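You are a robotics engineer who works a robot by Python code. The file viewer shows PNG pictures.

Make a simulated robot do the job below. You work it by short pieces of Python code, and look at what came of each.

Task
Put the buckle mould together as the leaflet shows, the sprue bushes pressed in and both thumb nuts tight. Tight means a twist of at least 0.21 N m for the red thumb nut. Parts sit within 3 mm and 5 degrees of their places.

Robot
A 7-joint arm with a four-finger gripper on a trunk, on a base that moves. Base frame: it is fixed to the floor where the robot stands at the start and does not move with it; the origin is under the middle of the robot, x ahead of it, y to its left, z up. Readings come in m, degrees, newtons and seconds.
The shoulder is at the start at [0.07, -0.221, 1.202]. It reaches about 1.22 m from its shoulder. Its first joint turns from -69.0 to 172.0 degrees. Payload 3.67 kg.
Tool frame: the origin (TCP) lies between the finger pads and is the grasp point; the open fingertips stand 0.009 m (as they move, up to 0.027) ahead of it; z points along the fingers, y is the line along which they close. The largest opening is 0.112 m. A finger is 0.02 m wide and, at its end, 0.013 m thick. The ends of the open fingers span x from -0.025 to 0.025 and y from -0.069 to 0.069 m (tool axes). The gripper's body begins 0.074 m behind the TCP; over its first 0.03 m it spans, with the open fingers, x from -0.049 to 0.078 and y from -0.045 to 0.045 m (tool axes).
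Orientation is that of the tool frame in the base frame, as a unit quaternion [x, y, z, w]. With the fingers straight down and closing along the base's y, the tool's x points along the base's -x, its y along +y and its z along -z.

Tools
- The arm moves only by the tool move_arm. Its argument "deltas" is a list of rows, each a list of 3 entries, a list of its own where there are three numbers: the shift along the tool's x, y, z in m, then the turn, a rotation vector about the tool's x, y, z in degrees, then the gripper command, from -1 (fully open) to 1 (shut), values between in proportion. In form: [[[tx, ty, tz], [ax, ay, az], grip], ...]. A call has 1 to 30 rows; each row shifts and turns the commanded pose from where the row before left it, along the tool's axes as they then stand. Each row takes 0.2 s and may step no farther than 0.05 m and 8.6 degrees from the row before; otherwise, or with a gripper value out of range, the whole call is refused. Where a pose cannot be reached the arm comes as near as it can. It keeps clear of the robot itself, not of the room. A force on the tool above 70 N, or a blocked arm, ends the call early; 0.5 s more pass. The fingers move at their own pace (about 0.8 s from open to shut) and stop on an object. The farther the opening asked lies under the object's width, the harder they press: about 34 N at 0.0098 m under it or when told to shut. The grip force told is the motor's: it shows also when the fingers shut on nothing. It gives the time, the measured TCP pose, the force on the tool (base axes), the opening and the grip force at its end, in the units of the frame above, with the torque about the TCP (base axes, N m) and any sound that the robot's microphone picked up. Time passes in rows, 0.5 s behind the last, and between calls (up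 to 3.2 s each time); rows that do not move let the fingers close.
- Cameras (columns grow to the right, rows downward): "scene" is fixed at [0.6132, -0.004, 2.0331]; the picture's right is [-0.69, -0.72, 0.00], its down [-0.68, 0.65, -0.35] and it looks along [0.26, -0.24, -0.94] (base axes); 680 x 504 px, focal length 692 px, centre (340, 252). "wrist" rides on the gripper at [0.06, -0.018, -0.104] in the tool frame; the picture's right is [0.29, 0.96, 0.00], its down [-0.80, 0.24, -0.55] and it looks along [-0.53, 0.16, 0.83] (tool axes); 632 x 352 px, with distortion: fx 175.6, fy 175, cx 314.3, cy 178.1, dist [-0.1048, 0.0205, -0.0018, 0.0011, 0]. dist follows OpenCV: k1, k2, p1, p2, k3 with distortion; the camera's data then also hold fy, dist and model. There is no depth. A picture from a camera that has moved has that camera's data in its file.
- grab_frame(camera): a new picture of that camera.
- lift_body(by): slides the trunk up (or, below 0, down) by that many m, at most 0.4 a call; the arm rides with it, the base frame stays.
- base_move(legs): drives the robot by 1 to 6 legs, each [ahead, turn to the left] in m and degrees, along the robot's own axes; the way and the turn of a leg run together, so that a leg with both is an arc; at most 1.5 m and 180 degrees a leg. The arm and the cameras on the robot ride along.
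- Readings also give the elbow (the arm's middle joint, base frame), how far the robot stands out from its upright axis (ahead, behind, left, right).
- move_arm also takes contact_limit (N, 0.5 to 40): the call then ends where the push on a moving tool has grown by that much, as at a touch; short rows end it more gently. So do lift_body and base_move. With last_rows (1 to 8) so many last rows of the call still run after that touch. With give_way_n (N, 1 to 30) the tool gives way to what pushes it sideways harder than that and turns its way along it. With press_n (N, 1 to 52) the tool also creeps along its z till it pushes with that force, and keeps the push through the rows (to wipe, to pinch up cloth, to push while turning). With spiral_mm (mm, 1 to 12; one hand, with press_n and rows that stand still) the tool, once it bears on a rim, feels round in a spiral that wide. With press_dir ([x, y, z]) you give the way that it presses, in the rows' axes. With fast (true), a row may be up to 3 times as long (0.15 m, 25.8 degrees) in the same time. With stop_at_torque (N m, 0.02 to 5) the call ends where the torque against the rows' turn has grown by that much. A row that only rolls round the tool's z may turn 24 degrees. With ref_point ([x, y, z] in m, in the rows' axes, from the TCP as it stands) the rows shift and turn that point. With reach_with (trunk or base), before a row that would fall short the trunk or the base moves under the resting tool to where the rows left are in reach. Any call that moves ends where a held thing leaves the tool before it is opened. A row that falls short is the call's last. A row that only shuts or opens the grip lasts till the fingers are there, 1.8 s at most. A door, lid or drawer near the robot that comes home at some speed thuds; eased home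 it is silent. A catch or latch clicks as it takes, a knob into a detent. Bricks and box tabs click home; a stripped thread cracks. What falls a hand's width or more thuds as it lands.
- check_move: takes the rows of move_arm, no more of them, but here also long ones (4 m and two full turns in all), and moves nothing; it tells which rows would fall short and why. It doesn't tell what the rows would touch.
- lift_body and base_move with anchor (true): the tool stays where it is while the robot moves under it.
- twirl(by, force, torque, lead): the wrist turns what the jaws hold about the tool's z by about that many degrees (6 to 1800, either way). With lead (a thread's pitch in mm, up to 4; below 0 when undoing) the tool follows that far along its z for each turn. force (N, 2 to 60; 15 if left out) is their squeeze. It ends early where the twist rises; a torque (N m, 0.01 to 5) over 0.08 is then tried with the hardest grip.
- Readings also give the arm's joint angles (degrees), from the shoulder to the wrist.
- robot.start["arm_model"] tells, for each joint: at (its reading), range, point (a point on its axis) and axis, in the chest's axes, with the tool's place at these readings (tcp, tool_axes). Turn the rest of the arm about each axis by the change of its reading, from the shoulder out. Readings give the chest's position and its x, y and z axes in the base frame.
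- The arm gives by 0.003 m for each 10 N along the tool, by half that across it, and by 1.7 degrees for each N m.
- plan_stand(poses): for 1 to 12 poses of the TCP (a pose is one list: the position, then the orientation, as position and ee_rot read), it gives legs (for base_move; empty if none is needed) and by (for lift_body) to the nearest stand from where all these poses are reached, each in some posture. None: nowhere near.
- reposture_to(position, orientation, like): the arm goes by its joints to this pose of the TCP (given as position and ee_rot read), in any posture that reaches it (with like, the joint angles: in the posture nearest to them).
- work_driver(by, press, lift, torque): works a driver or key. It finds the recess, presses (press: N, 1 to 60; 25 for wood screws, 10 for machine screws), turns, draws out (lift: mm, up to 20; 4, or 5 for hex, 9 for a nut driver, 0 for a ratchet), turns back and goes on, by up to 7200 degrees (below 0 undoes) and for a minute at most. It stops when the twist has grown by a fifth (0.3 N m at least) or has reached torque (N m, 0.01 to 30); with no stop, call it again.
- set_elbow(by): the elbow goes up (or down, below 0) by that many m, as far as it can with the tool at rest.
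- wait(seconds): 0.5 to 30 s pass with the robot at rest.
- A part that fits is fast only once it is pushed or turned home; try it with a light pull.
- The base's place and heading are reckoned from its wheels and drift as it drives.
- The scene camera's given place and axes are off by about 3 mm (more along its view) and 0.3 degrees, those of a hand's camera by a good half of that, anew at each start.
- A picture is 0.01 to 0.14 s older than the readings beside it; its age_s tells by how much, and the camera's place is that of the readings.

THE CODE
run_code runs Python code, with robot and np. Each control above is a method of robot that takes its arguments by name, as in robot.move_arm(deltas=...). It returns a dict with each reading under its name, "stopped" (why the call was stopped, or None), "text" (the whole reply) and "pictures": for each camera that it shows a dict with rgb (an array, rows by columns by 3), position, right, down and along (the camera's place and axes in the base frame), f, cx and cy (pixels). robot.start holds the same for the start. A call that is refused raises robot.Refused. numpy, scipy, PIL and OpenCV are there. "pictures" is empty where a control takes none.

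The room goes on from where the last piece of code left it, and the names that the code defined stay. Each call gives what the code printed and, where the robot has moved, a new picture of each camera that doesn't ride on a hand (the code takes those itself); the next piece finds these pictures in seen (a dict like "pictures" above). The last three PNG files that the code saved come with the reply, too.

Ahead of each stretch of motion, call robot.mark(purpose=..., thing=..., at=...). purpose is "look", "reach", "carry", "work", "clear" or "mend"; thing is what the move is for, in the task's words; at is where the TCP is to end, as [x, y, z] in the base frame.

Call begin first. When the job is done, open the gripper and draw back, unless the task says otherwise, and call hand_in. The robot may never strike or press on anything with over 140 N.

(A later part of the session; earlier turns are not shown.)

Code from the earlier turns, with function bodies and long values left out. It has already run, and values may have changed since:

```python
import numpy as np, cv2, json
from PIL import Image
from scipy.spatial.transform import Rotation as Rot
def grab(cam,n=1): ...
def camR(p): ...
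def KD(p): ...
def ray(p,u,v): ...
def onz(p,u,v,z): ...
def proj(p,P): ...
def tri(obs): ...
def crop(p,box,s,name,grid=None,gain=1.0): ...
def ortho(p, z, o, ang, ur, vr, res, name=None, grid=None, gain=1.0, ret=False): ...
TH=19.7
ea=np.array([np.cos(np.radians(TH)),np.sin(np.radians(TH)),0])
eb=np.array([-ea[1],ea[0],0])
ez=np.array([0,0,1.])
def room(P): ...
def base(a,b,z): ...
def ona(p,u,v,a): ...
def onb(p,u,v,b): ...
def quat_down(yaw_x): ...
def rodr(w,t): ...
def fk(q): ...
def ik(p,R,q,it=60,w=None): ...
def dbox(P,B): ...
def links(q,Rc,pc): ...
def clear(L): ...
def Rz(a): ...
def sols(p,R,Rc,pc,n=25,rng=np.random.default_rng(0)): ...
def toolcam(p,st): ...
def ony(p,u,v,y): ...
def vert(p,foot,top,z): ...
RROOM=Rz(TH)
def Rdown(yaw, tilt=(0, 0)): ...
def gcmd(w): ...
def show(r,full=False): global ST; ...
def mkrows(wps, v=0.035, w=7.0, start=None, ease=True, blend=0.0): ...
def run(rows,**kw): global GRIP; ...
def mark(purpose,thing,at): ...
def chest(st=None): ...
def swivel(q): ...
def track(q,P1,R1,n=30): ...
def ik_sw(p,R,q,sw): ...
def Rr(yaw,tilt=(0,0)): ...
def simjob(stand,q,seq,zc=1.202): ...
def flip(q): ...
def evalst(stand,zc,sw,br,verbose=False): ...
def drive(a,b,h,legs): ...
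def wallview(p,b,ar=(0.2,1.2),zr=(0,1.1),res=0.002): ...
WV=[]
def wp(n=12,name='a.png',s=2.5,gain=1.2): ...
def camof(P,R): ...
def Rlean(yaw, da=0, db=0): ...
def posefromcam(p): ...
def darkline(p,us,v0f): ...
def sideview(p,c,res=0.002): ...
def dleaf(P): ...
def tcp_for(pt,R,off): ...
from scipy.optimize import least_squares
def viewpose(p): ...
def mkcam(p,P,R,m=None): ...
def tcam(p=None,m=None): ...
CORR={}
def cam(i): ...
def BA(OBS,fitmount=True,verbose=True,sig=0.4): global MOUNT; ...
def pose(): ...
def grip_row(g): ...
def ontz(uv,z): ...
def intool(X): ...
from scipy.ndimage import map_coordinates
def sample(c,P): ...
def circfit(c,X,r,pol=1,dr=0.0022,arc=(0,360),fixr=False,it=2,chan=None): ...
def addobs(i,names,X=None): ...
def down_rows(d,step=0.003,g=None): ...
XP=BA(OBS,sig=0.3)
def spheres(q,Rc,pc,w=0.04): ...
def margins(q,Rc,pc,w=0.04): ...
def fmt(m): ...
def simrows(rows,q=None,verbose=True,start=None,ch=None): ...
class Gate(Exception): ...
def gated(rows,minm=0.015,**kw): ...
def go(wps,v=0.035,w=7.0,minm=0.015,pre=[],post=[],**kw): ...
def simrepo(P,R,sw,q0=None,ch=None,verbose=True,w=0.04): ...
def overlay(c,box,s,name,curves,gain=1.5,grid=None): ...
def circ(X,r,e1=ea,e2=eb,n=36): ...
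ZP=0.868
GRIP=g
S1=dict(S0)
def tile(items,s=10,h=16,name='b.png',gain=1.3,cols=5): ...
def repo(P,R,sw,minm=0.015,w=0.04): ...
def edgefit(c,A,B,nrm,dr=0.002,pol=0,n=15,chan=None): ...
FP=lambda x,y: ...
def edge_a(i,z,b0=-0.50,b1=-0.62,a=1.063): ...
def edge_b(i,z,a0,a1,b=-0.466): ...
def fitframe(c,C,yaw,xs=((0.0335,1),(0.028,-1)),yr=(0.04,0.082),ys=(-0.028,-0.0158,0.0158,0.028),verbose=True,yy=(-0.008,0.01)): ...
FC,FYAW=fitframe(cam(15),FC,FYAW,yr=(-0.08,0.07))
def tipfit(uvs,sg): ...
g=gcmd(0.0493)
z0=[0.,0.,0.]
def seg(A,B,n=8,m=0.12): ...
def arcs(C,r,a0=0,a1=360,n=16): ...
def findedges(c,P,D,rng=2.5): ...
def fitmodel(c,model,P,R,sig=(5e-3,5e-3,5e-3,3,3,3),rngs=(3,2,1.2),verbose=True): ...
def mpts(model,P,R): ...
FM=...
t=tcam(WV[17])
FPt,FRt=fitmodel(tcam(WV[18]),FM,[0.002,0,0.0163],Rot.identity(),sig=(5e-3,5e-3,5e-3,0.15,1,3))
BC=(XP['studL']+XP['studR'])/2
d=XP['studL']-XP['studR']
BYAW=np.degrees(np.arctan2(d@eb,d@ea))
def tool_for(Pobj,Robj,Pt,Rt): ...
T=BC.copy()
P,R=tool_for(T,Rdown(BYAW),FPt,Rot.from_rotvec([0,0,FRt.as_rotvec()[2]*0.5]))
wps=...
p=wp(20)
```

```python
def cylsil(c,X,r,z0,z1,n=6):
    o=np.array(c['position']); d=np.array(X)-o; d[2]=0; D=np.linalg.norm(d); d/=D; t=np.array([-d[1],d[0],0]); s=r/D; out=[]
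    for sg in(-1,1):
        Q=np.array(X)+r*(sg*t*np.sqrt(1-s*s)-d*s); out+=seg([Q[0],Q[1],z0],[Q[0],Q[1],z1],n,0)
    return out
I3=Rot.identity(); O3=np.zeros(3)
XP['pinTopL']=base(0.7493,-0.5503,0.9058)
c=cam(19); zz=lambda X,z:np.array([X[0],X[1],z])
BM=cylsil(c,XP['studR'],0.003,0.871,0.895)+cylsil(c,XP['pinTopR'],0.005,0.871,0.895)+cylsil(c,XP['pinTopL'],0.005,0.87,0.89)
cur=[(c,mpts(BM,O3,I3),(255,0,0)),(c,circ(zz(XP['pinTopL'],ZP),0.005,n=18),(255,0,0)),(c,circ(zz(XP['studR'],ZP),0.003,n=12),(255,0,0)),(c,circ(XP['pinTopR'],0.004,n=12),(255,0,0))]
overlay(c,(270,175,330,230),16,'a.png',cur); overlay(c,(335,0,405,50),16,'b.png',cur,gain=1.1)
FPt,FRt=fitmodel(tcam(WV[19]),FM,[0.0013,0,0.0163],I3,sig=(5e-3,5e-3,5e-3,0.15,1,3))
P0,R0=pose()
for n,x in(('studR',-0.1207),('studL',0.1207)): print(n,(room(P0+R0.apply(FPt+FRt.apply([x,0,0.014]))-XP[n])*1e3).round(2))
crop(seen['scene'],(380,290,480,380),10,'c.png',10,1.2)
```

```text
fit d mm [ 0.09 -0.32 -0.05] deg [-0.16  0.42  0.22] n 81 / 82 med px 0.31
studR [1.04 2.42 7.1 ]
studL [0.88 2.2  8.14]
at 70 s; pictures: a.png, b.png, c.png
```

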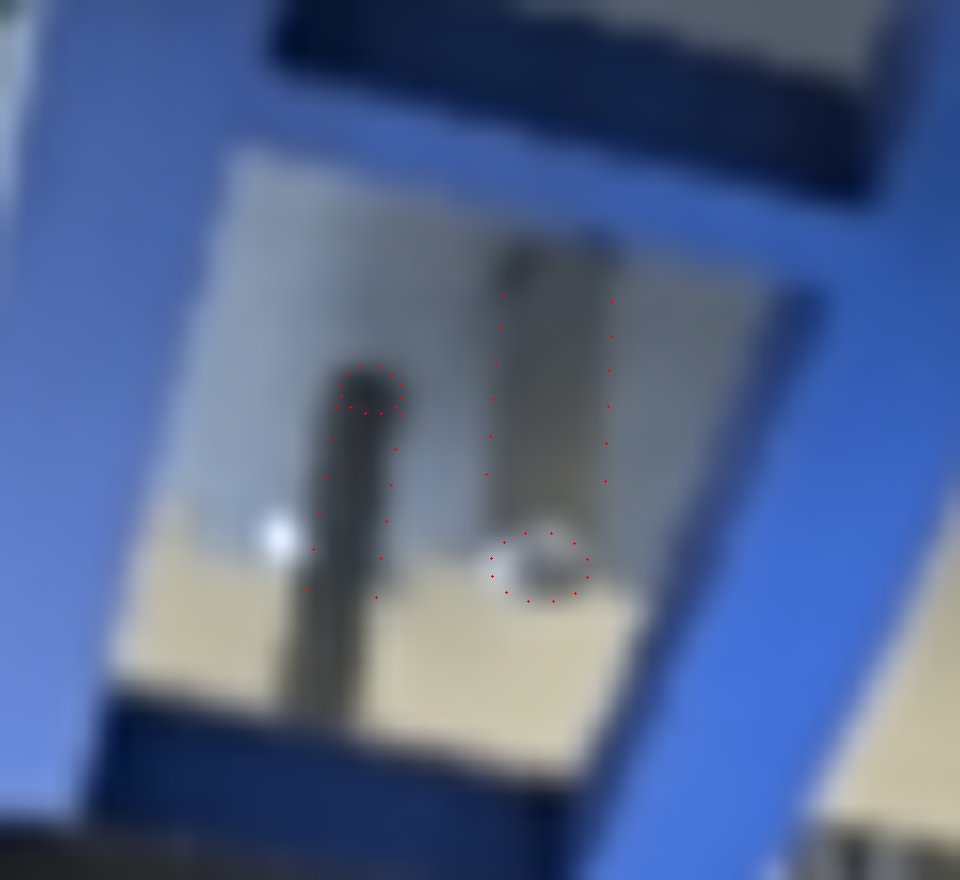

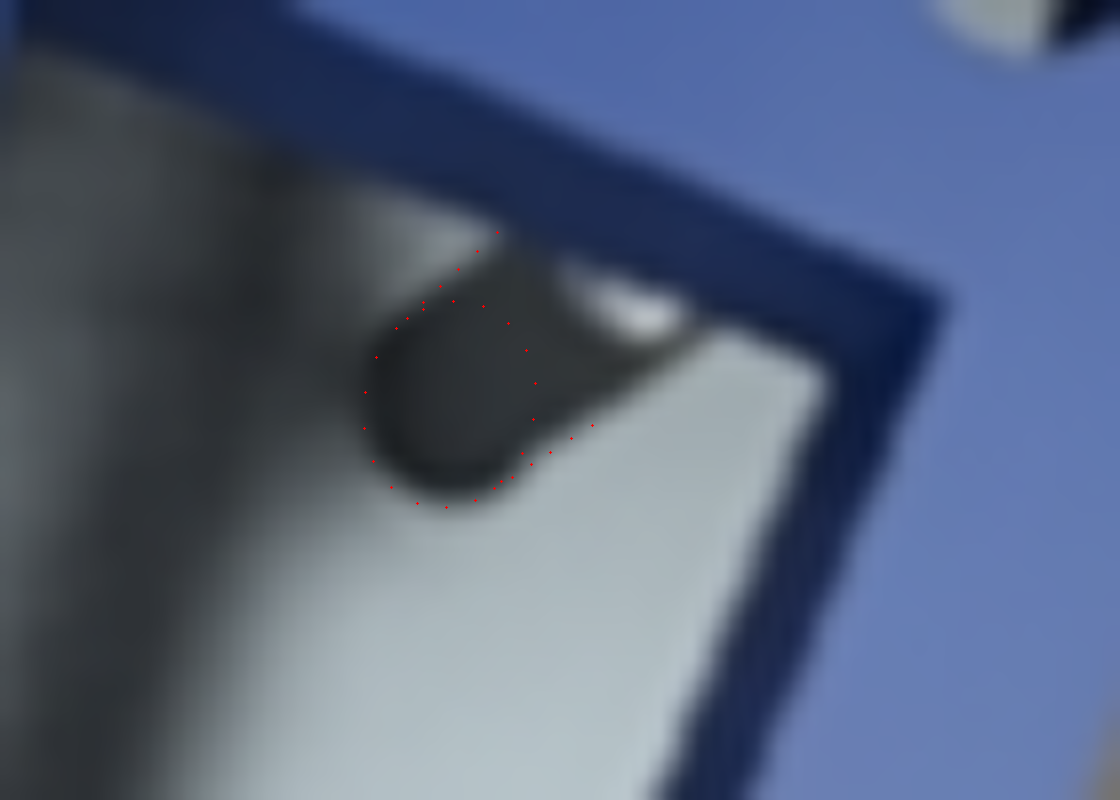

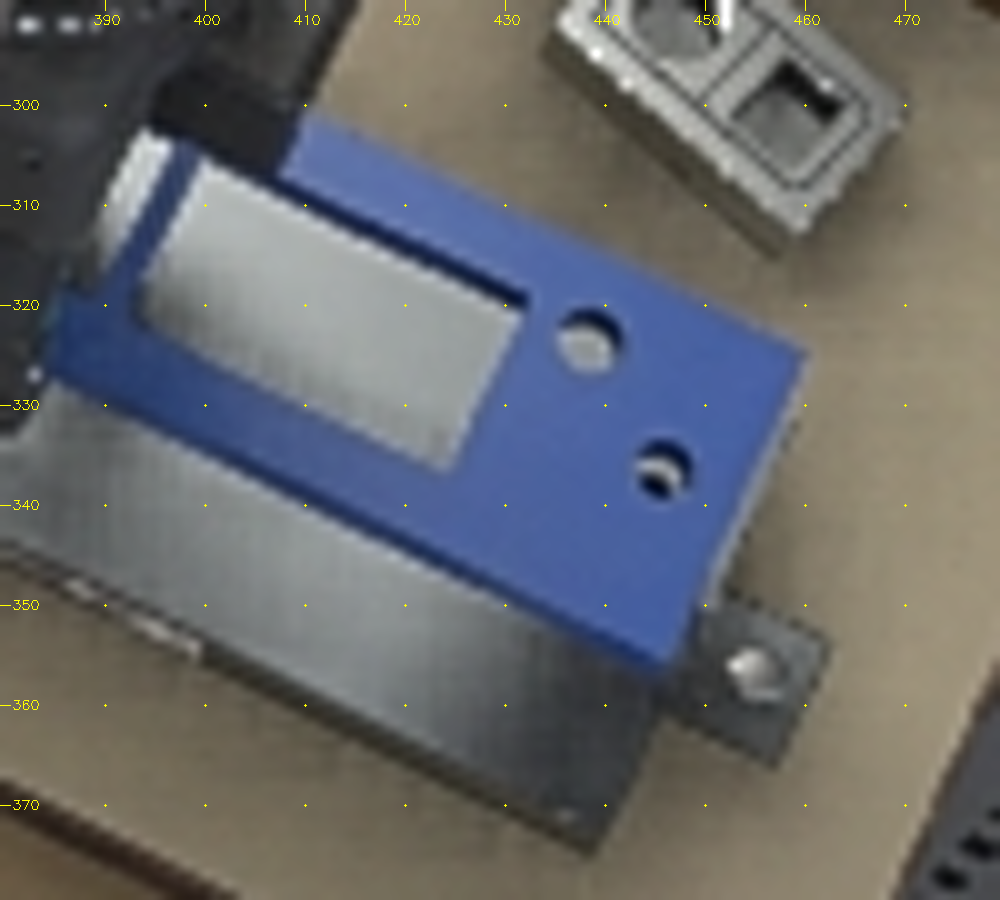

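```python
print('scene check',(room(onz(S1,445.8,336.3,0.9515)-onz(S1,444.7,338.5,0.931))*1e3).round(1))
def register(i,model,sig=(8e-4,8e-4,5e-4,0.1,0.1,0.12)):
    # fit world-fixed edges, turn the result into a correction of the view's pose
    CORR.pop(i,None); c=cam(i); P,R=viewpose(WV[i]); m=[(a-P,d) for a,d in model]
    p_,r_=fitmodel(c,m,P,I3,sig=sig,rngs=(2,1.2)); CORR[i]=np.r_[-(p_-P),-r_.as_rotvec()]; print('corr room mm',(room(CORR[i][:3])*1e3).round(2),np.degrees(CORR[i][3:]).round(2))
aa=[(zz(XP['pinTopL'],ZP)+0.0052*(np.cos(t)*ea+np.sin(t)*eb),-np.sin(t)*ea+np.cos(t)*eb) for t in np.radians(np.linspace(80,220,8))]
register(19,BM+aa)
P0,R0=pose()
for n,x in(('studR',-0.1207),('studL',0.1207)): print(n,(room(P0+R0.apply(FPt+FRt.apply([x,0,0.014]))-XP[n])*1e3).round(2))
```

```text
scene check [ 0.5  1.7 20.5]
fit d mm [ 0.44  0.28 -0.01] deg [ 0.04 -0.   -0.19] n 44 / 44 med px 0.19
corr room mm [-0.51 -0.12  0.01] [-0.04  0.    0.19]
studR [0.51 1.89 7.15]
studL [0.36 2.47 8.12]
at 70 s; pictures: none, as the robot has not moved
```

```python
T=BC.copy(); T[2]=0.931+0.014+0.004
P,R=tool_for(T,Rdown(BYAW),FPt,Rot.from_rotvec([0,np.radians(0.2),FRt.as_rotvec()[2]]))
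mark('carry','blue frame',P-0.067*ez)
go([(P,R,None)],v=0.003,post=[grip_row(GRIP)]+down_rows(0.009,0.003)+down_rows(0.016,0.005)+down_rows(0.009,0.003)+down_rows(0.028,0.005)+down_rows(0.009,0.003),contact_limit=7)
p=wp(12,None); FPt2,FRt2=fitmodel(tcam(p),FM,FPt,FRt,sig=(5e-3,5e-3,5e-3,0.15,2,3))
crop(seen['scene'],(380,290,480,380),8,'c.png',10,1.2)
```

```text
sim 22 rows q [152.  30. -47. 128.  11. -12.  87.] sw -3 err 0.000 dq 1 |  | elbow [ 0.65 -0.4   1.58]
t 72.4 stop: stopped in row 11: the force on the tool changed by as much as was asked; the commanded pose now lies on the row's line, as far along as the tool got | room [ 0.6466 -0.5372  0.9446] yaw -0.8 z [ 0.     0.002 -1.   ] F [-0.8  2.6 -1.3] T [ 0.03 -0.27  0.  ] w 0.056 ff 19.6
   q [156.1, 25.2, -49.7, 128.6, 11.4, -17.8, 86.4] elbow [ 0.656 -0.358  1.613] chest z 1.2027
   > joints allow a turn about the tool's z of: [140.0, -310.0]
   > stops so far: 2, the hardest at 111 N
   > stopped in row 11: the force on the tool changed by as much as was asked; the commanded pose now lies on the row's line, as far along as the tool got
view 20
fit d mm [-0.06 -0.06  0.01] deg [-0.16  0.13 -0.07] n 82 / 82 med px 0.32
at 72 s; pictures: scene, c.png
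```

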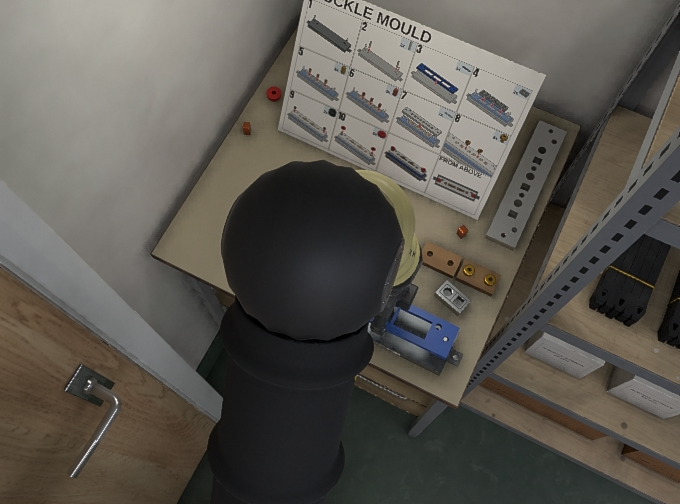

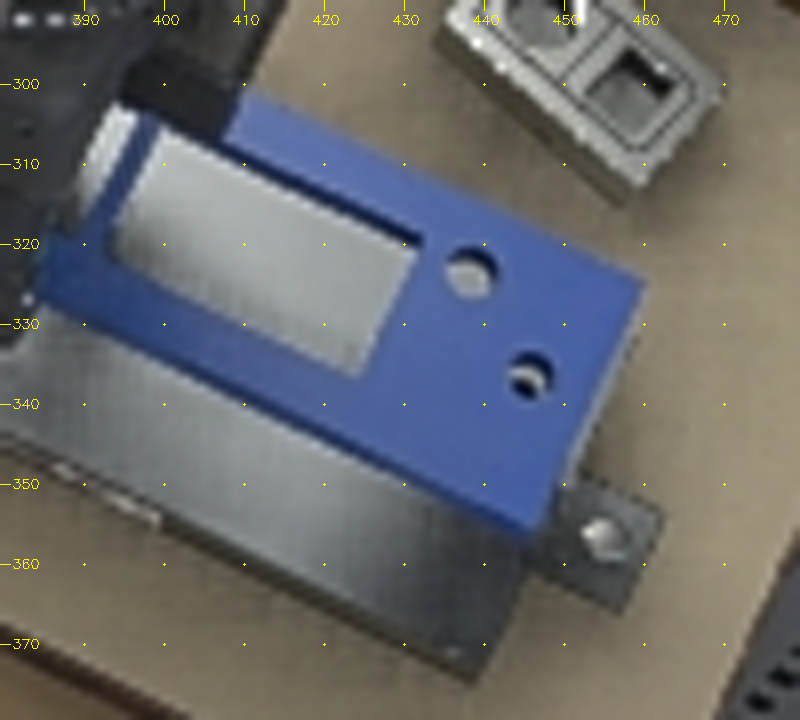

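```python
c=cam(20)
def basemodel(c,zr=(0.871,0.89),zl=(0.87,0.885)): return cylsil(c,XP['studR'],0.0032,*zr)+cylsil(c,XP['pinTopR'],0.005,*zr)+cylsil(c,XP['pinTopL'],0.005,*zl)+aa
BM=basemodel(c,(0.871,0.885),(0.869,0.875))
register(20,BM); c=cam(20); P0,R0=pose(); print(room(P0))
for n,x in(('studR',-0.1207),('studL',0.1207)): print(n,(room(P0+R0.apply(FPt2+FRt2.apply([x,0,0.014]))-XP[n])*1e3).round(2))
cur=[(c,mpts(BM,O3,I3),(255,0,0))]
overlay(c,(270,175,330,230),12,'a.png',cur); overlay(c,(335,0,405,50),12,'b.png',cur,gain=1.1)
Sx=grab('scene',8); crop(Sx,(420,310,470,360),14,'c.png',5,1.2)
```

```text
fit d mm [ 0.06  0.27 -0.03] deg [-0.   -0.   -0.12] n 35 / 44 med px 0.21
corr room mm [-0.15 -0.23  0.03] [0.   0.   0.12]
[ 0.6464 -0.5361  0.9448]
studR [ -0.23  -0.64 -17.62]
studL [ -0.4   -0.2  -15.15]
at 72 s; pictures: a.png, b.png, c.png
```

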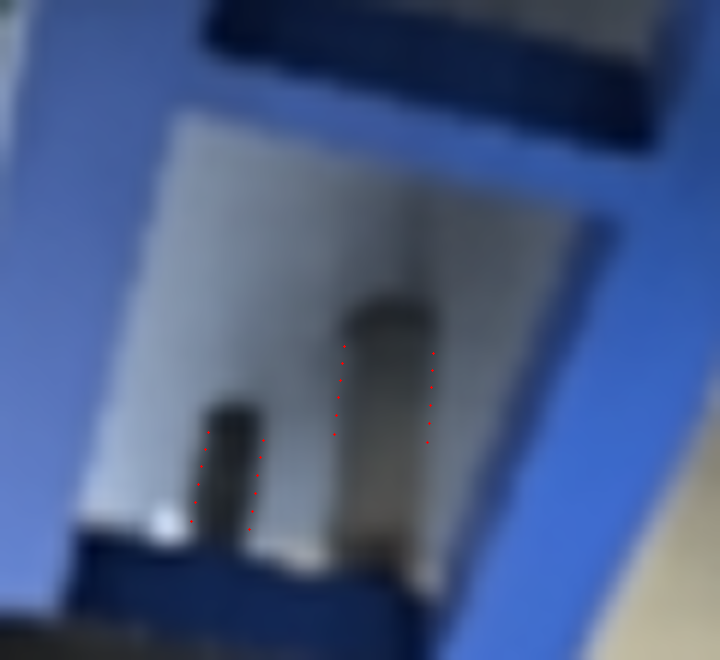

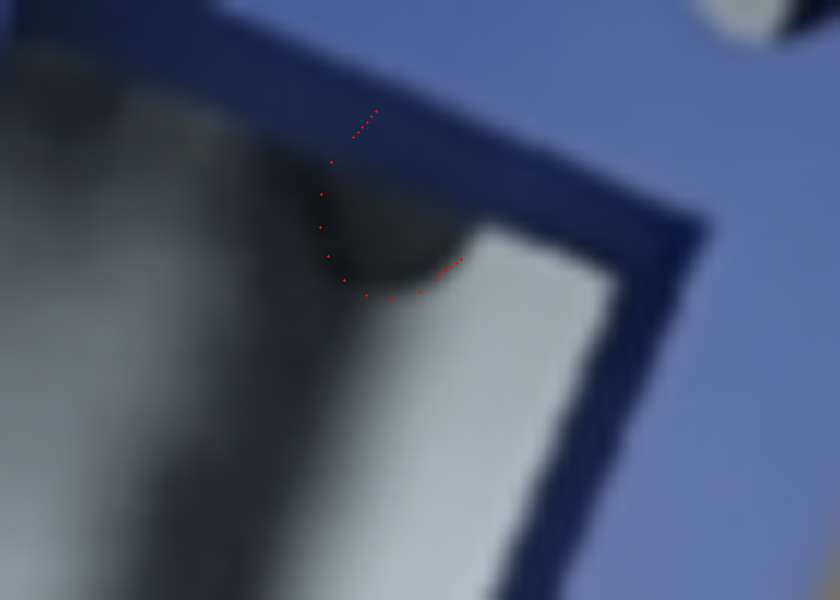

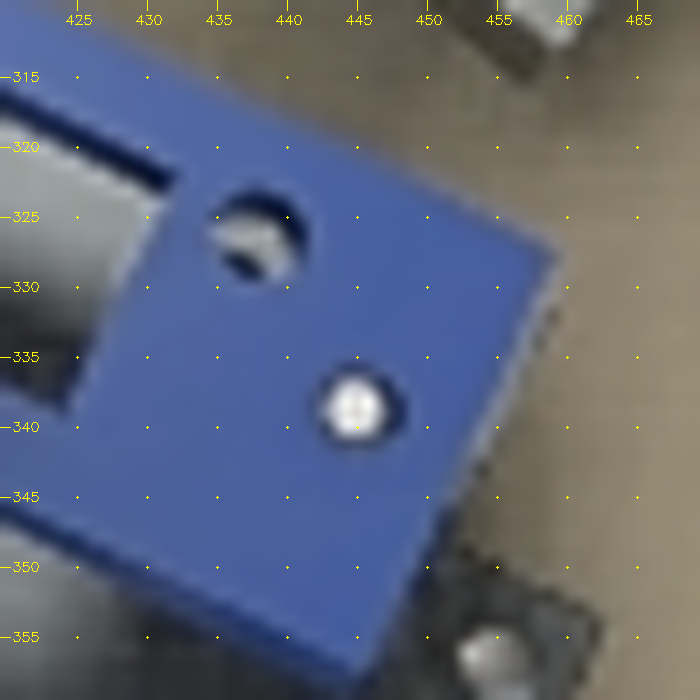

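```python
P0,R0=pose()
go([(P0+base(0.0004,0.0007,0),R0*Rot.from_rotvec([0,np.radians(-0.25),0]),None)],post=[grip_row(GRIP)]+down_rows(0.018,0.003)+down_rows(0.02,0.005)+down_rows(0.012,0.003),contact_limit=10)
p=wp(12,None); FPt2,FRt2=fitmodel(tcam(p),FM,FPt,FRt,sig=(5e-3,5e-3,5e-3,0.15,2,3))
Sx=grab('scene',8); crop(Sx,(420,310,470,360),14,'c.png',5,1.2)
```

```text
sim 16 rows q [152.  30. -47. 128.  12. -13.  86.] sw -3 err 0.000 dq 1 |  | elbow [ 0.65 -0.4   1.58]
t 74.0 stop: stopped in row 5: the force on the tool changed by as much as was asked; the commanded pose now lies on the row's line, as far along as the tool got | room [ 0.6459 -0.5372  0.9437] yaw -0.8 z [ 0.     0.002 -1.   ] F [-0.2  2.6 -1.5] T [0.07 0.29 0.  ] w 0.056 ff 20.1
   q [155.8, 25.0, -49.6, 128.6, 11.6, -17.8, 86.4] elbow [ 0.651 -0.358  1.614] chest z 1.2026
   > joints allow a turn about the tool's z of: [140.0, -310.0]
   > stops so far: 2, the hardest at 111 N
   > stopped in row 5: the force on the tool changed by as much as was asked; the commanded pose now lies on the row's line, as far along as the tool got
view 21
fit d mm [-0.07 -0.05 -0.08] deg [-0.15  0.21 -0.06] n 82 / 82 med px 0.32
at 74 s; pictures: scene, c.png
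```

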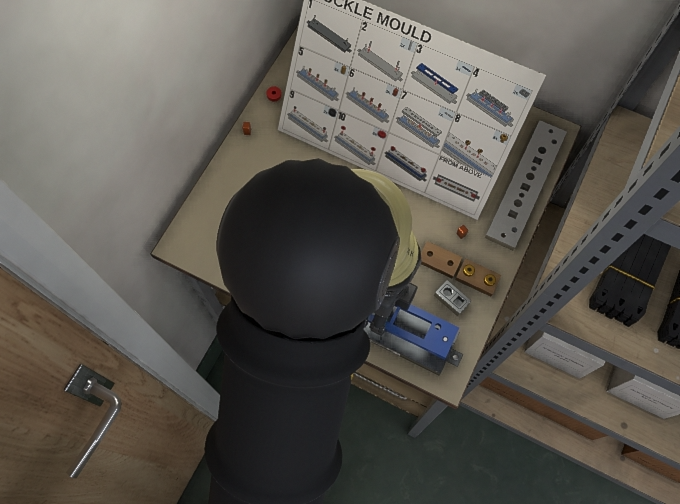

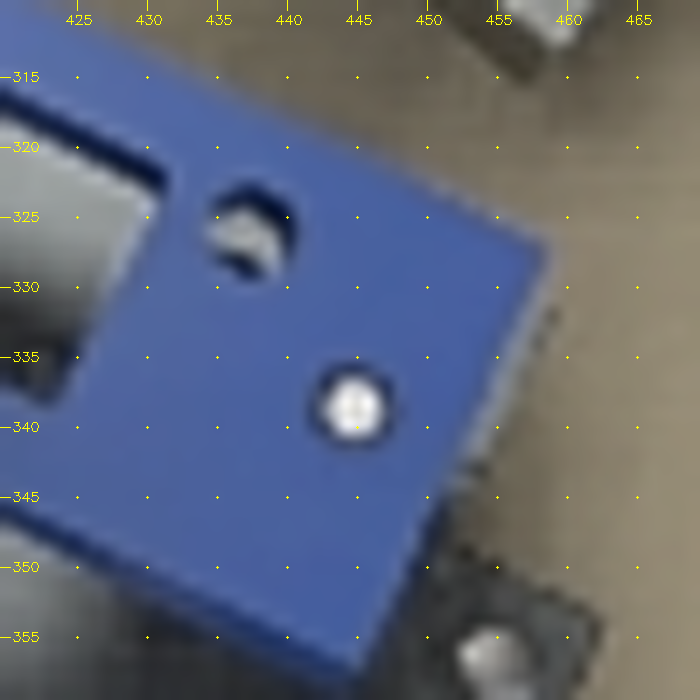

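```python
def profile(i,X,zr=(0.86,0.94),hw=0.014,res=0.0001,gain=1.5):
    c=cam(i); o=np.array(c['position']); n=np.array(X)-o; n[2]=0; n/=np.linalg.norm(n); t=np.array([n[1],-n[0],0])
    A,Z=np.meshgrid(np.arange(-hw,hw,res),np.arange(zr[1],zr[0],-res)); P=np.array([X[0],X[1],0])+A[...,None]*t+Z[...,None]*ez
    a=np.ascontiguousarray(np.clip(sample(c,P)*gain,0,255).astype(np.uint8))
    for z in np.arange(np.ceil(zr[0]*200)/200,zr[1],0.005):
        y=int((zr[1]-z)/res); cv2.putText(a,'%d'%round(z*1e3),(2,y+4),0,.4,(255,255,0),1)
        for x in(-0.004,0,0.004): cv2.circle(a,(int((x+hw)/res),y),1,(255,0,0),-1)
    return a
Image.fromarray(np.hstack([profile(i,XP['studR']) for i in(9,10,12)]+[profile(i,XP['studL']) for i in(4,13)])).save('a.png')
register(21,basemodel(cam(21),(0.871,0.885),(0.869,0.875))[:24]+aa[1:6]); P0,R0=pose(); print(room(P0))
for n,x in(('studR',-0.1207),('studL',0.1207)): print(n,(room(P0+R0.apply(FPt2+FRt2.apply([x,0,0.014]))-XP[n])*1e3).round(2))
Sc=dict(S1); Sc['flt']=Sx['flt']
Y1,r1,e=circfit(Sc,onz(Sc,444.6,338.6,0.931),0.0035,pol=-1,dr=0.0015,chan=[1,0,0]); Y2,r2,e=circfit(Sc,onz(Sc,444.6,338.6,0.927),0.0052,pol=1,dr=0.001,chan=[0,0,1]); print(room(Y1),r1,room(Y2),r2)
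```

```text
fit d mm [-0.5  -0.38 -0.23] deg [-0.01  0.03  0.04] n 26 / 29 med px 0.16
corr room mm [0.6  0.19 0.23] [ 0.01 -0.03 -0.04]
[ 0.647  -0.5364  0.9443]
studR [  0.37  -0.67 -18.11]
studL [  0.19  -0.96 -15.56]
[ 0.5243 -0.5335  0.931 ] 0.003091803076228632 [ 0.5244 -0.5347  0.927 ] 0.0053953411269482355
at 74 s; pictures: a.png
```

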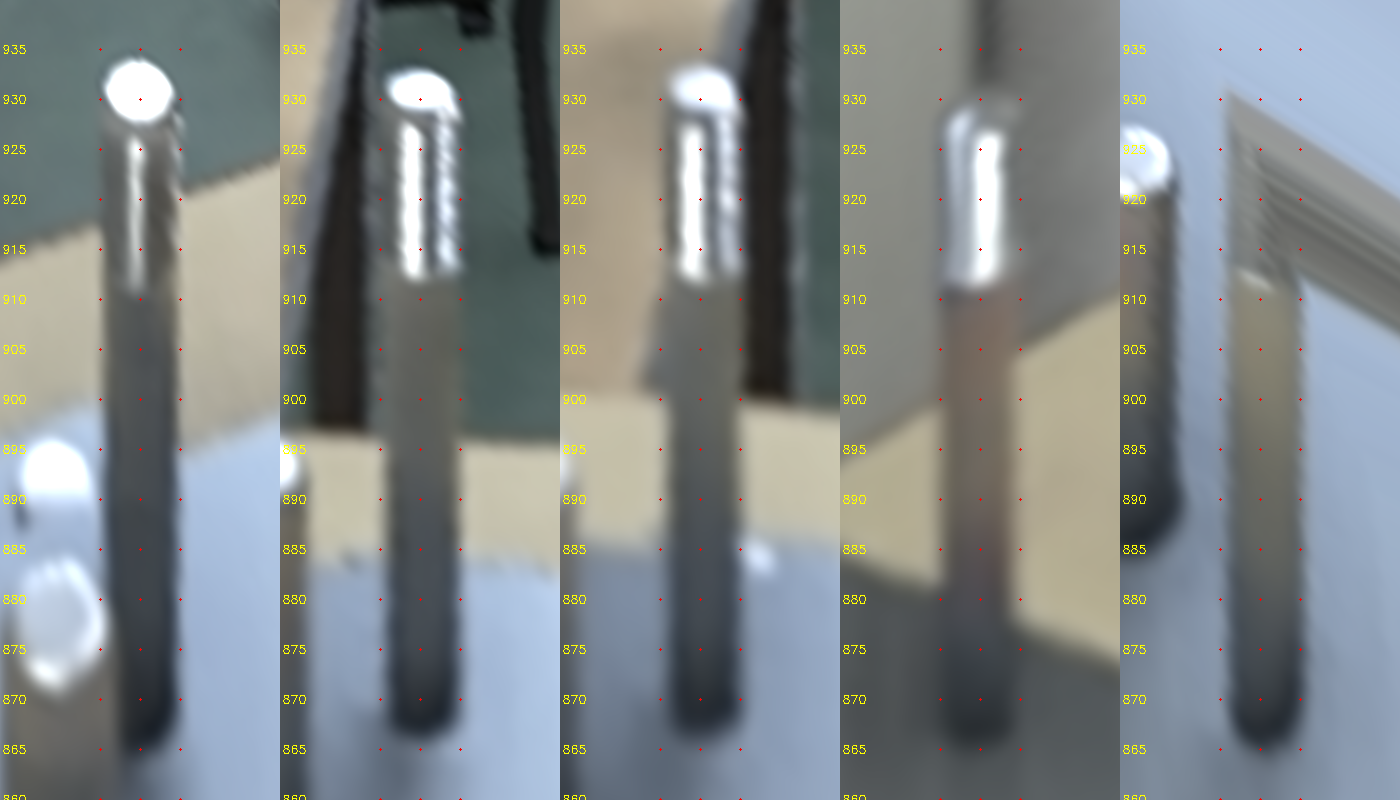

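```python
P0,R0=pose()
go([(P0+base(-0.0001,0.0011,0.0012),R0*Rot.from_rotvec([0,np.radians(-0.1),0]),None)],post=[grip_row(GRIP)]+down_rows(0.018,0.003)+down_rows(0.02,0.005)+down_rows(0.013,0.003),contact_limit=10)
p=wp(12,None); FPt2,FRt2=fitmodel(tcam(p),FM,FPt,FRt,sig=(5e-3,5e-3,5e-3,0.15,2,3))
Sx=grab('scene',8); crop(Sx,(420,310,470,360),14,'c.png',5,1.2)
```

```text
sim 17 rows q [152.  30. -47. 128.  12. -13.  86.] sw -3 err 0.000 dq 1 |  | elbow [ 0.65 -0.4   1.58]
t 78.2 stop: stopped in row 17: the force on the tool changed by as much as was asked; the commanded pose now lies on the row's line, as far along as the tool got | room [ 0.6458 -0.5365  0.8993] yaw -0.8 z [-0.    -0.002 -1.   ] F [-0.1  1.1 -0.3] T [-0.04  0.22 -0.03] w 0.056 ff 19.4
   q [152.2, 29.4, -47.3, 128.0, 12.4, -12.7, 85.5] elbow [ 0.652 -0.393  1.579] chest z 1.2026
   > joints allow a turn about the tool's z of: [140.0, -320.0]
   > stops so far: 2, the hardest at 111 N
   > stopped in row 17: the force on the tool changed by as much as was asked; the commanded pose now lies on the row's line, as far along as the tool got
view 22
fit d mm [ 0.07 -0.05 -0.25] deg [-0.13  0.31 -0.24] n 81 / 82 med px 0.30
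at 78 s; pictures: scene, c.png
```

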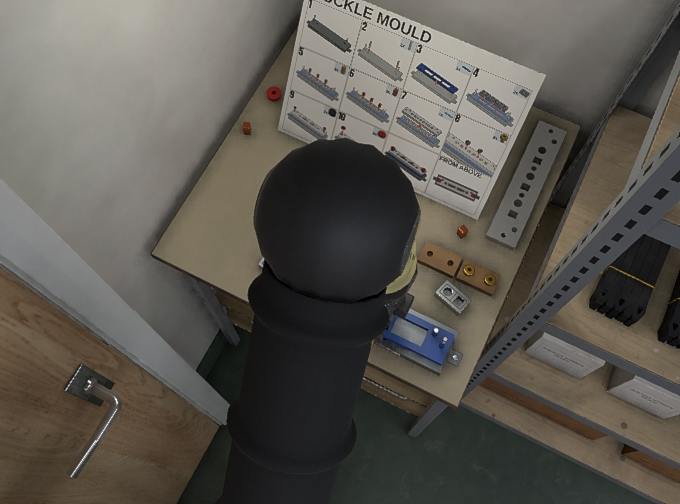

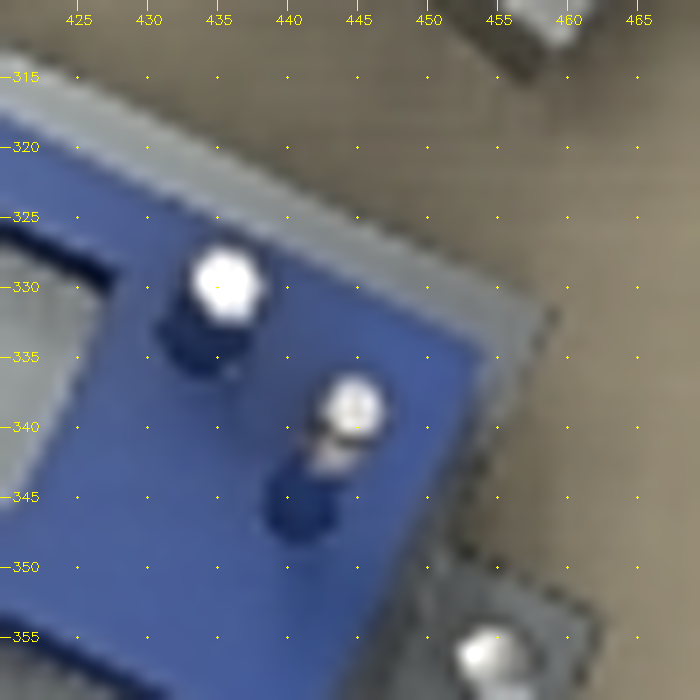

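```python
P0,R0=pose(); g=gcmd(0.066)
mark('clear','blue frame',P0+0.07*ez)
GRIP=g
go([(P0+0.075*ez,None,None)],v=0.025,pre=[grip_row(g)])
p=wp(16)
print(room(fitmodel(cam(23),FM,zz(BC,0.882),Rdown(BYAW),sig=(2e-3,2e-3,2e-3,0.15,1,1))[0]))
ims=[ortho(cam(i),0.870,(0,0),TH+180,(-0.60,-0.49),(0.57,0.70),0.0002,None,0.01,1.5) for i in (7,5)]
ims+=[ortho(cam(12),0.871,(0,0),TH+180,(-0.90,-0.82),(0.50,0.63),0.0002,None,0.01,1.5)]
Image.fromarray(np.hstack(ims)).save('b.png')
```

```text
sim 5 rows q [158.  22. -51. 129.  12. -21.  86.] sw -4 err 0.000 dq 3 |  | elbow [ 0.66 -0.33  1.63]
t 79.9 stop: None | room [ 0.6464 -0.5355  0.9719] yaw -0.8 z [-0.    -0.002 -1.   ] F [ 0.3  0.1 -0.3] T [-0.02 -0.02  0.01] w 0.0661 ff 0.1
   q [157.4, 22.0, -51.0, 128.9, 12.9, -20.8, 85.1] elbow [ 0.657 -0.331  1.629] chest z 1.2027
   > joints allow a turn about the tool's z of: [140.0, -300.0]
   > stops so far: 2, the hardest at 111 N
view 23
fit d mm [-0.46 -0.89 -0.34] deg [-0.03  0.05 -0.09] n 82 / 82 med px 0.11
[ 0.6478 -0.5344  0.8823]
at 80 s; pictures: scene, a.png, b.png
```

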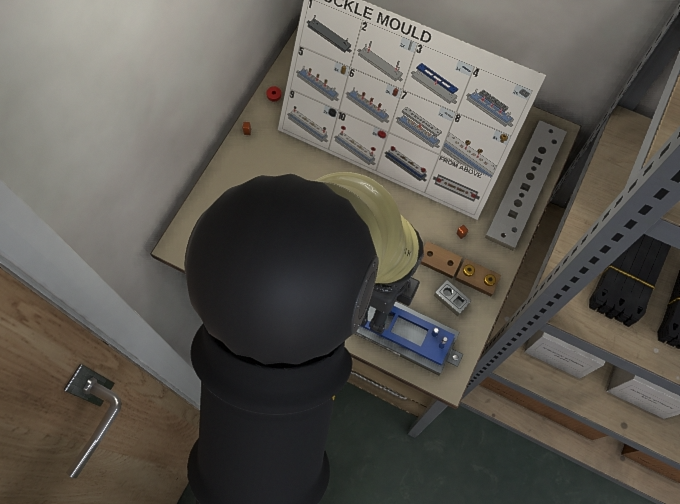

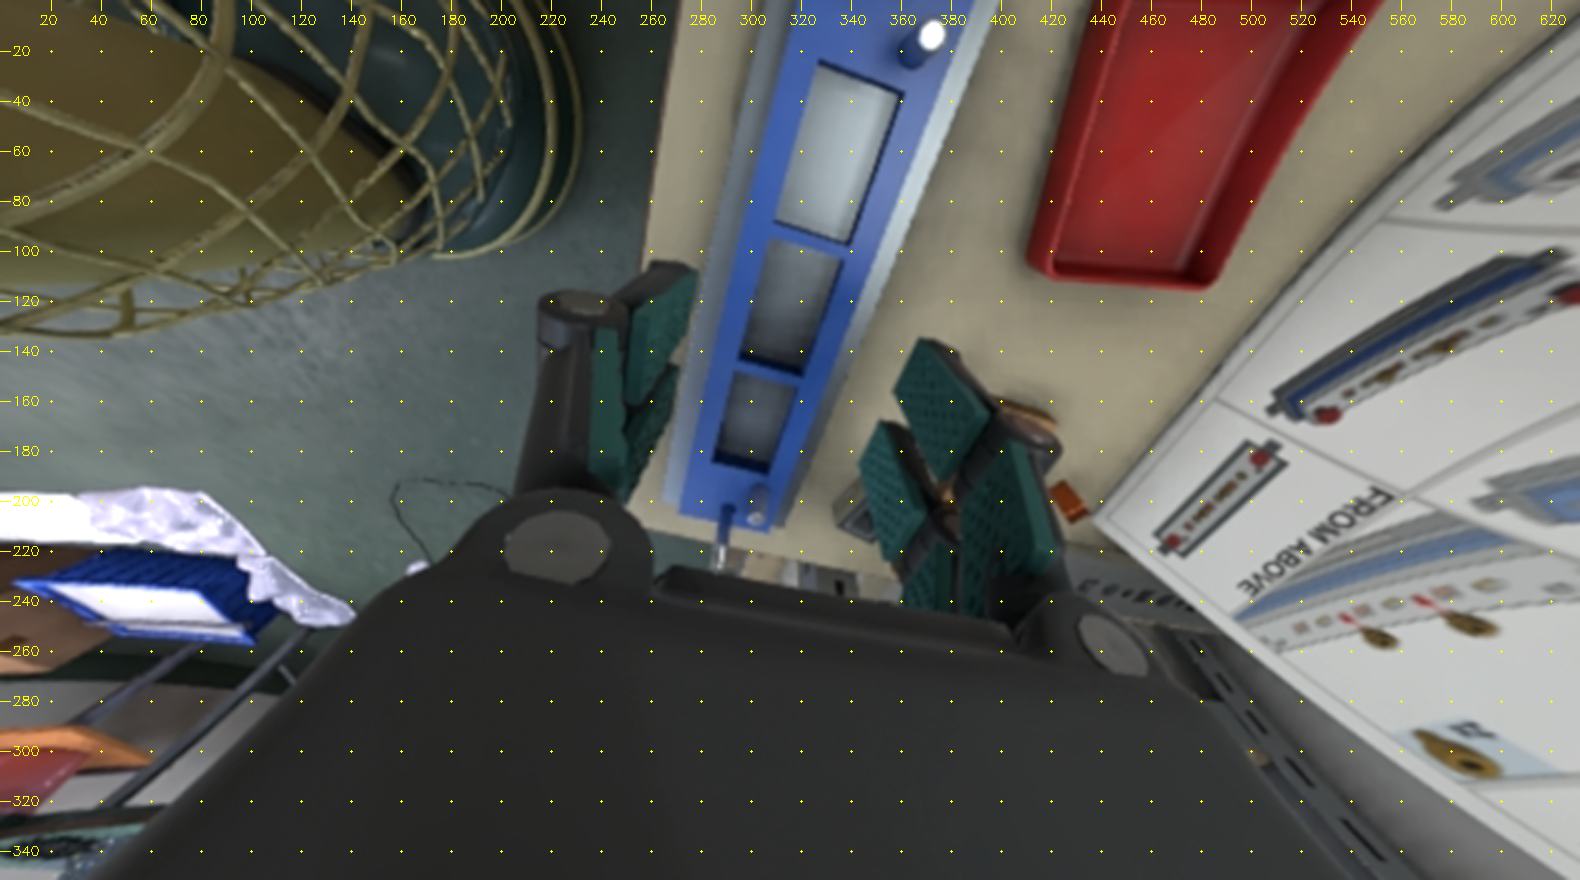

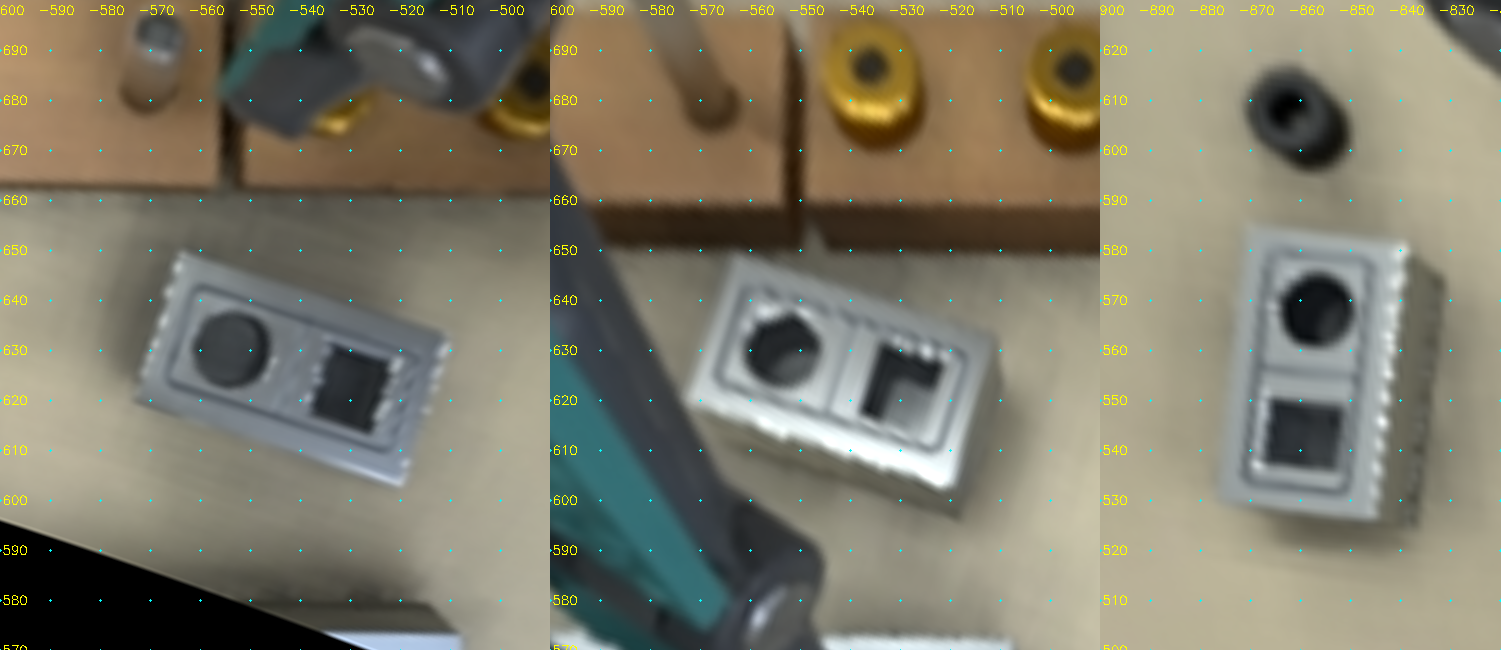

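```python
def rect(hx,hy,z=0,n=(8,5),sides='xXyY',c=(0,0)):
    m=[];cx,cy=c
    if 'y' in sides: m+=seg([cx-hx,cy-hy,z],[cx+hx,cy-hy,z],n[0])
    if 'Y' in sides: m+=seg([cx-hx,cy+hy,z],[cx+hx,cy+hy,z],n[0])
    if 'x' in sides: m+=seg([cx-hx,cy-hy,z],[cx-hx,cy+hy,z],n[1])
    if 'X' in sides: m+=seg([cx+hx,cy-hy,z],[cx+hx,cy+hy,z],n[1])
    return m
def insmodel(c,P,R):
    # x toward the round hole, z down from the top face; only clean silhouette edges and hole rims
    o=R.inv().apply(np.array(c['position'])-P); m=arcs([0.0123,0,0],0.0076,n=14)+rect(0.0072,0.0072,0,(3,3),c=(-0.0123,0))
    hx,hy=0.0274,0.0154
    for s,out in(('x',o[0]<-hx),('X',o[0]>hx),('y',o[1]<-hy),('Y',o[1]>hy)):
        if not out: m+=rect(hx,hy,0.001,sides=s)
    return m
def fitins(c,P,R,sig=(2e-3,2e-3,5e-4,0.2,0.2,2),**k): return fitmodel(c,insmodel(c,P,R),P,R,sig=sig,rngs=(2,1.2),**k)
def yawof(R): M=RROOM.T@R.as_matrix(); return np.degrees(np.arctan2(M[1,0],M[0,0]))
for i in (3,5,7):
    p_,r_=fitins(cam(i),base(0.5417,-0.6263,0.870),Rdown(-17.3)); print(room(p_),yawof(r_))
for i in (10,12,13,15):
    p_,r_=fitins(cam(i),base(0.8578,-0.5555,0.870),Rdown(-95.5)); print(room(p_),yawof(r_))
R=Rdown(72.7); P=tcp_for(base(0.5417,-0.6263,0.94),R,[-0.0045,0,0]); g=gcmd(0.063)
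wps=[(P+base(0.015,0,0.025),Rdown(65),g),(P,R,g)]
simrows(mkrows(wps)); simrepo(P,R,-8)
```

```text
fit d mm [ 0.29  0.28 -3.29] deg [ 0.05 -0.02  1.19] n 29 / 39 med px 0.20
[ 0.5419 -0.6267  0.8733] -18.486003107447193
fit d mm [-0.17 -0.27 -0.56] deg [-0.06  0.08  0.62] n 39 / 39 med px 0.27
[ 0.5416 -0.626   0.8706] -17.924653019157823
fit d mm [ 0.75 -0.01 -2.62] deg [ 0.02 -0.02  0.37] n 45 / 47 med px 0.21
[ 0.5424 -0.6265  0.8726] -17.66564725244854
fit d mm [-0.    0.82 -2.49] deg [-0.07  0.07  0.72] n 34 / 44 med px 0.29
[ 0.857  -0.5554  0.8725] -96.2220495392926
fit d mm [ 0.41 -0.61 -0.5 ] deg [0.03 0.06 1.57] n 33 / 39 med px 0.24
[ 0.8584 -0.556   0.8705] -97.07469473609457
fit d mm [-0.14 -0.59 -3.  ] deg [-0.07  0.03 -0.19] n 43 / 44 med px 0.28
[ 0.8584 -0.5554  0.873 ] -95.31407076673253
fit d mm [-0.85 -1.21 -1.78] deg [-3.04  0.08  0.86] n 35 / 39 med px 0.27
[ 0.8591 -0.5548  0.8718] -96.35812849314387
sim 12 rows q [170.  39. -59. 117. -23. -26.  33.] sw 10 err 0.000 dq 6 |  | elbow [ 0.49 -0.39  1.58]
repo q [155.  32. -60. 117.  18. -25.  -3.] sw -8 err 0.000 | 
[[0.638, -0.545, 0.968, 0.053], [0.619, -0.564, 0.963, 0.178], [0.599, -0.582, 0.956, 0.234], [0.578, -0.599, 0.95, 0.204], [0.555, -0.614, 0.943, 0.084]]
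at 80 s; pictures: none, as the robot has not moved
```

```python
R=Rdown(72.1); P=tcp_for(base(0.542,-0.6264,0.94),R,[-0.0045,0,0])
mark('reach','cavity insert',P-0.051*ez)
repo(P,R,-10,w=0.066)
p=wp(16,None); c=cam(24)
IP,IR=fitins(c,base(0.542,-0.6264,0.8705),Rdown(-17.9),sig=(2e-3,2e-3,1e-4,0.05,0.05,2)); print(room(IP),yawof(IR))
overlay(c,(220,40,420,220),6,'a.png',[(c,mpts(insmodel(c,IP,IR),IP,IR),(255,0,0))])
```

```text
repo q [153.  31. -61. 117.  22. -26.  -6.] sw -10 err 0.000 | 
[[0.637, -0.544, 0.968, 0.107], [0.619, -0.563, 0.962, 0.217], [0.599, -0.581, 0.956, 0.264], [0.578, -0.598, 0.949, 0.225], [0.555, -0.614, 0.943, 0.093]]
t 83.0 stop: None | room [ 0.5436 -0.6241  0.9395] yaw 72.2 z [ 0.003  0.004 -1.   ] F [ 0.3 -0.7  0. ] T [-0.    0.02  0.  ] w 0.0661 ff 0.1
   q [153.2, 30.8, -60.6, 116.9, 22.9, -26.1, -7.2] elbow [ 0.631 -0.4    1.579] chest z 1.2029
   > stops so far: 2, the hardest at 111 N
   swivel -10
view 24
fit d mm [ 0.78  0.29 -0.08] deg [-0.01  0.   -1.19] n 41 / 44 med px 0.35
[ 0.5427 -0.6269  0.8706] -16.7113315864984
at 83 s; pictures: scene, a.png
```

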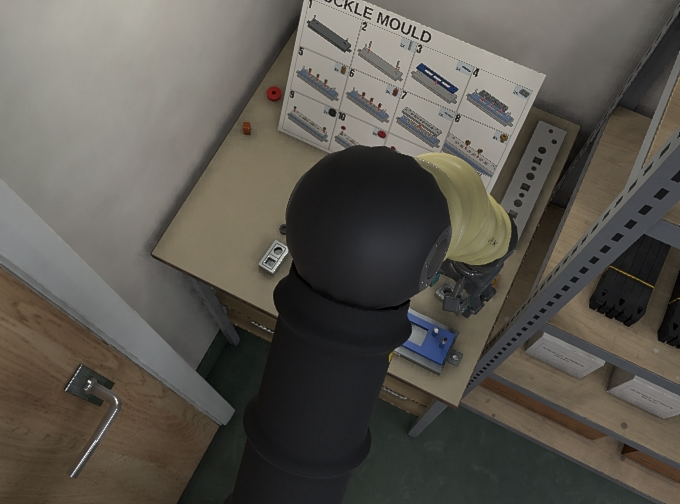

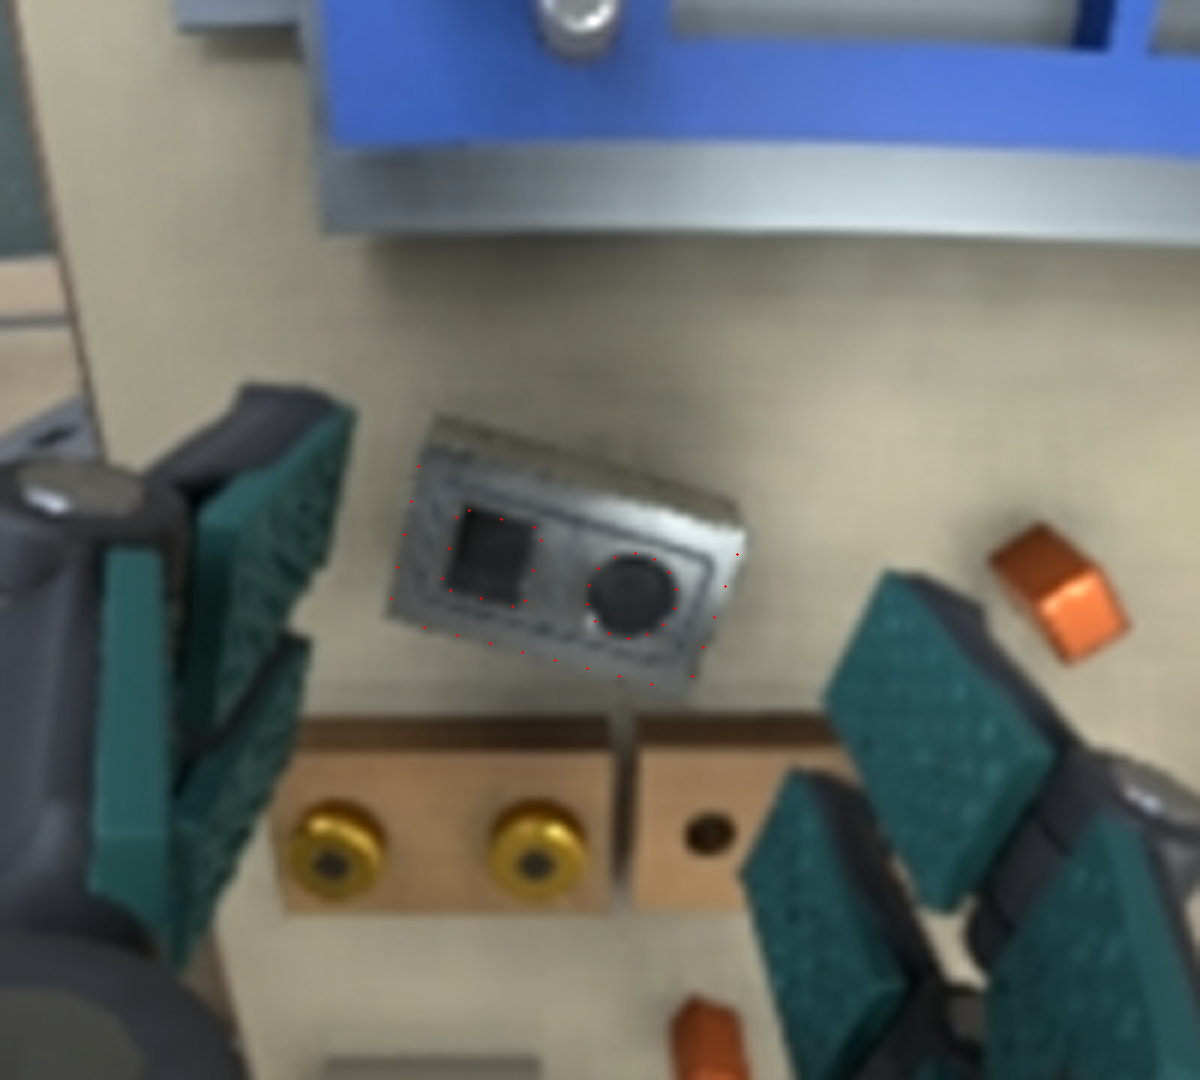

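```python
R=Rdown(72.6); P=tcp_for(zz(IP,0.8892),R,[-0.0045,0,0])
r=go([(P+0.018*ez,R,None)],v=0.02)
r=go([(P,R,None)],v=0.005,contact_limit=6)
if not r['stopped']:
    g=gcmd(0.051); run([grip_row(gcmd(0.060)),grip_row(g),grip_row(g)])
p=wp(16,None); crop(p,(240,60,400,220),7,'c.png',5,1.6)
```

```text
sim 2 rows q [152.  34. -59. 116.  23. -23.  -8.] sw -9 err 0.000 dq 2 |  | elbow [ 0.62 -0.42  1.56]
t 84.5 stop: None | room [ 0.5438 -0.6217  0.9046] yaw 72.4 z [-0.002 -0.005 -1.   ] F [ 0.   0.3 -1. ] T [-0.   -0.01  0.03] w 0.0661 ff 0.0
   q [151.7, 34.0, -58.7, 116.8, 23.1, -22.1, -7.6] elbow [ 0.622 -0.419  1.561] chest z 1.2029
   > joints allow a turn about the tool's z of: [220.0, -210.0]
   > stops so far: 2, the hardest at 111 N
sim 5 rows q [151.  36. -58. 116.  23. -21.  -8.] sw -8 err 0.000 dq 0 |  | elbow [ 0.62 -0.43  1.55]
t 85.9 stop: None | room [ 0.5436 -0.6222  0.8908] yaw 72.4 z [-0.002 -0.005 -1.   ] F [-0.5 -0.2  0. ] T [-0.01  0.01 -0.04] w 0.0661 ff 0.0
   q [150.8, 35.4, -57.8, 116.3, 23.2, -20.9, -7.6] elbow [ 0.618 -0.43   1.55 ] chest z 1.2029
   > joints allow a turn about the tool's z of: [220.0, -210.0]
   > stops so far: 2, the hardest at 111 N
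t 87.7 stop: None | room [ 0.5435 -0.6222  0.8908] yaw 72.9 z [-0.005  0.002 -1.   ] F [-0.   0.8  0.4] T [-0.01  0.03  0.  ] w 0.056 ff 16.8
   q [150.5, 35.3, -57.7, 116.1, 22.9, -21.5, -7.6] elbow [ 0.62  -0.428  1.545] chest z 1.2035
   > mean force: [0.01, 0.14, -0.09]
   > joints allow a turn about the tool's z of: [220.0, -210.0]
   > stops so far: 2, the hardest at 111 N
view 25
at 88 s; pictures: scene, c.png
```

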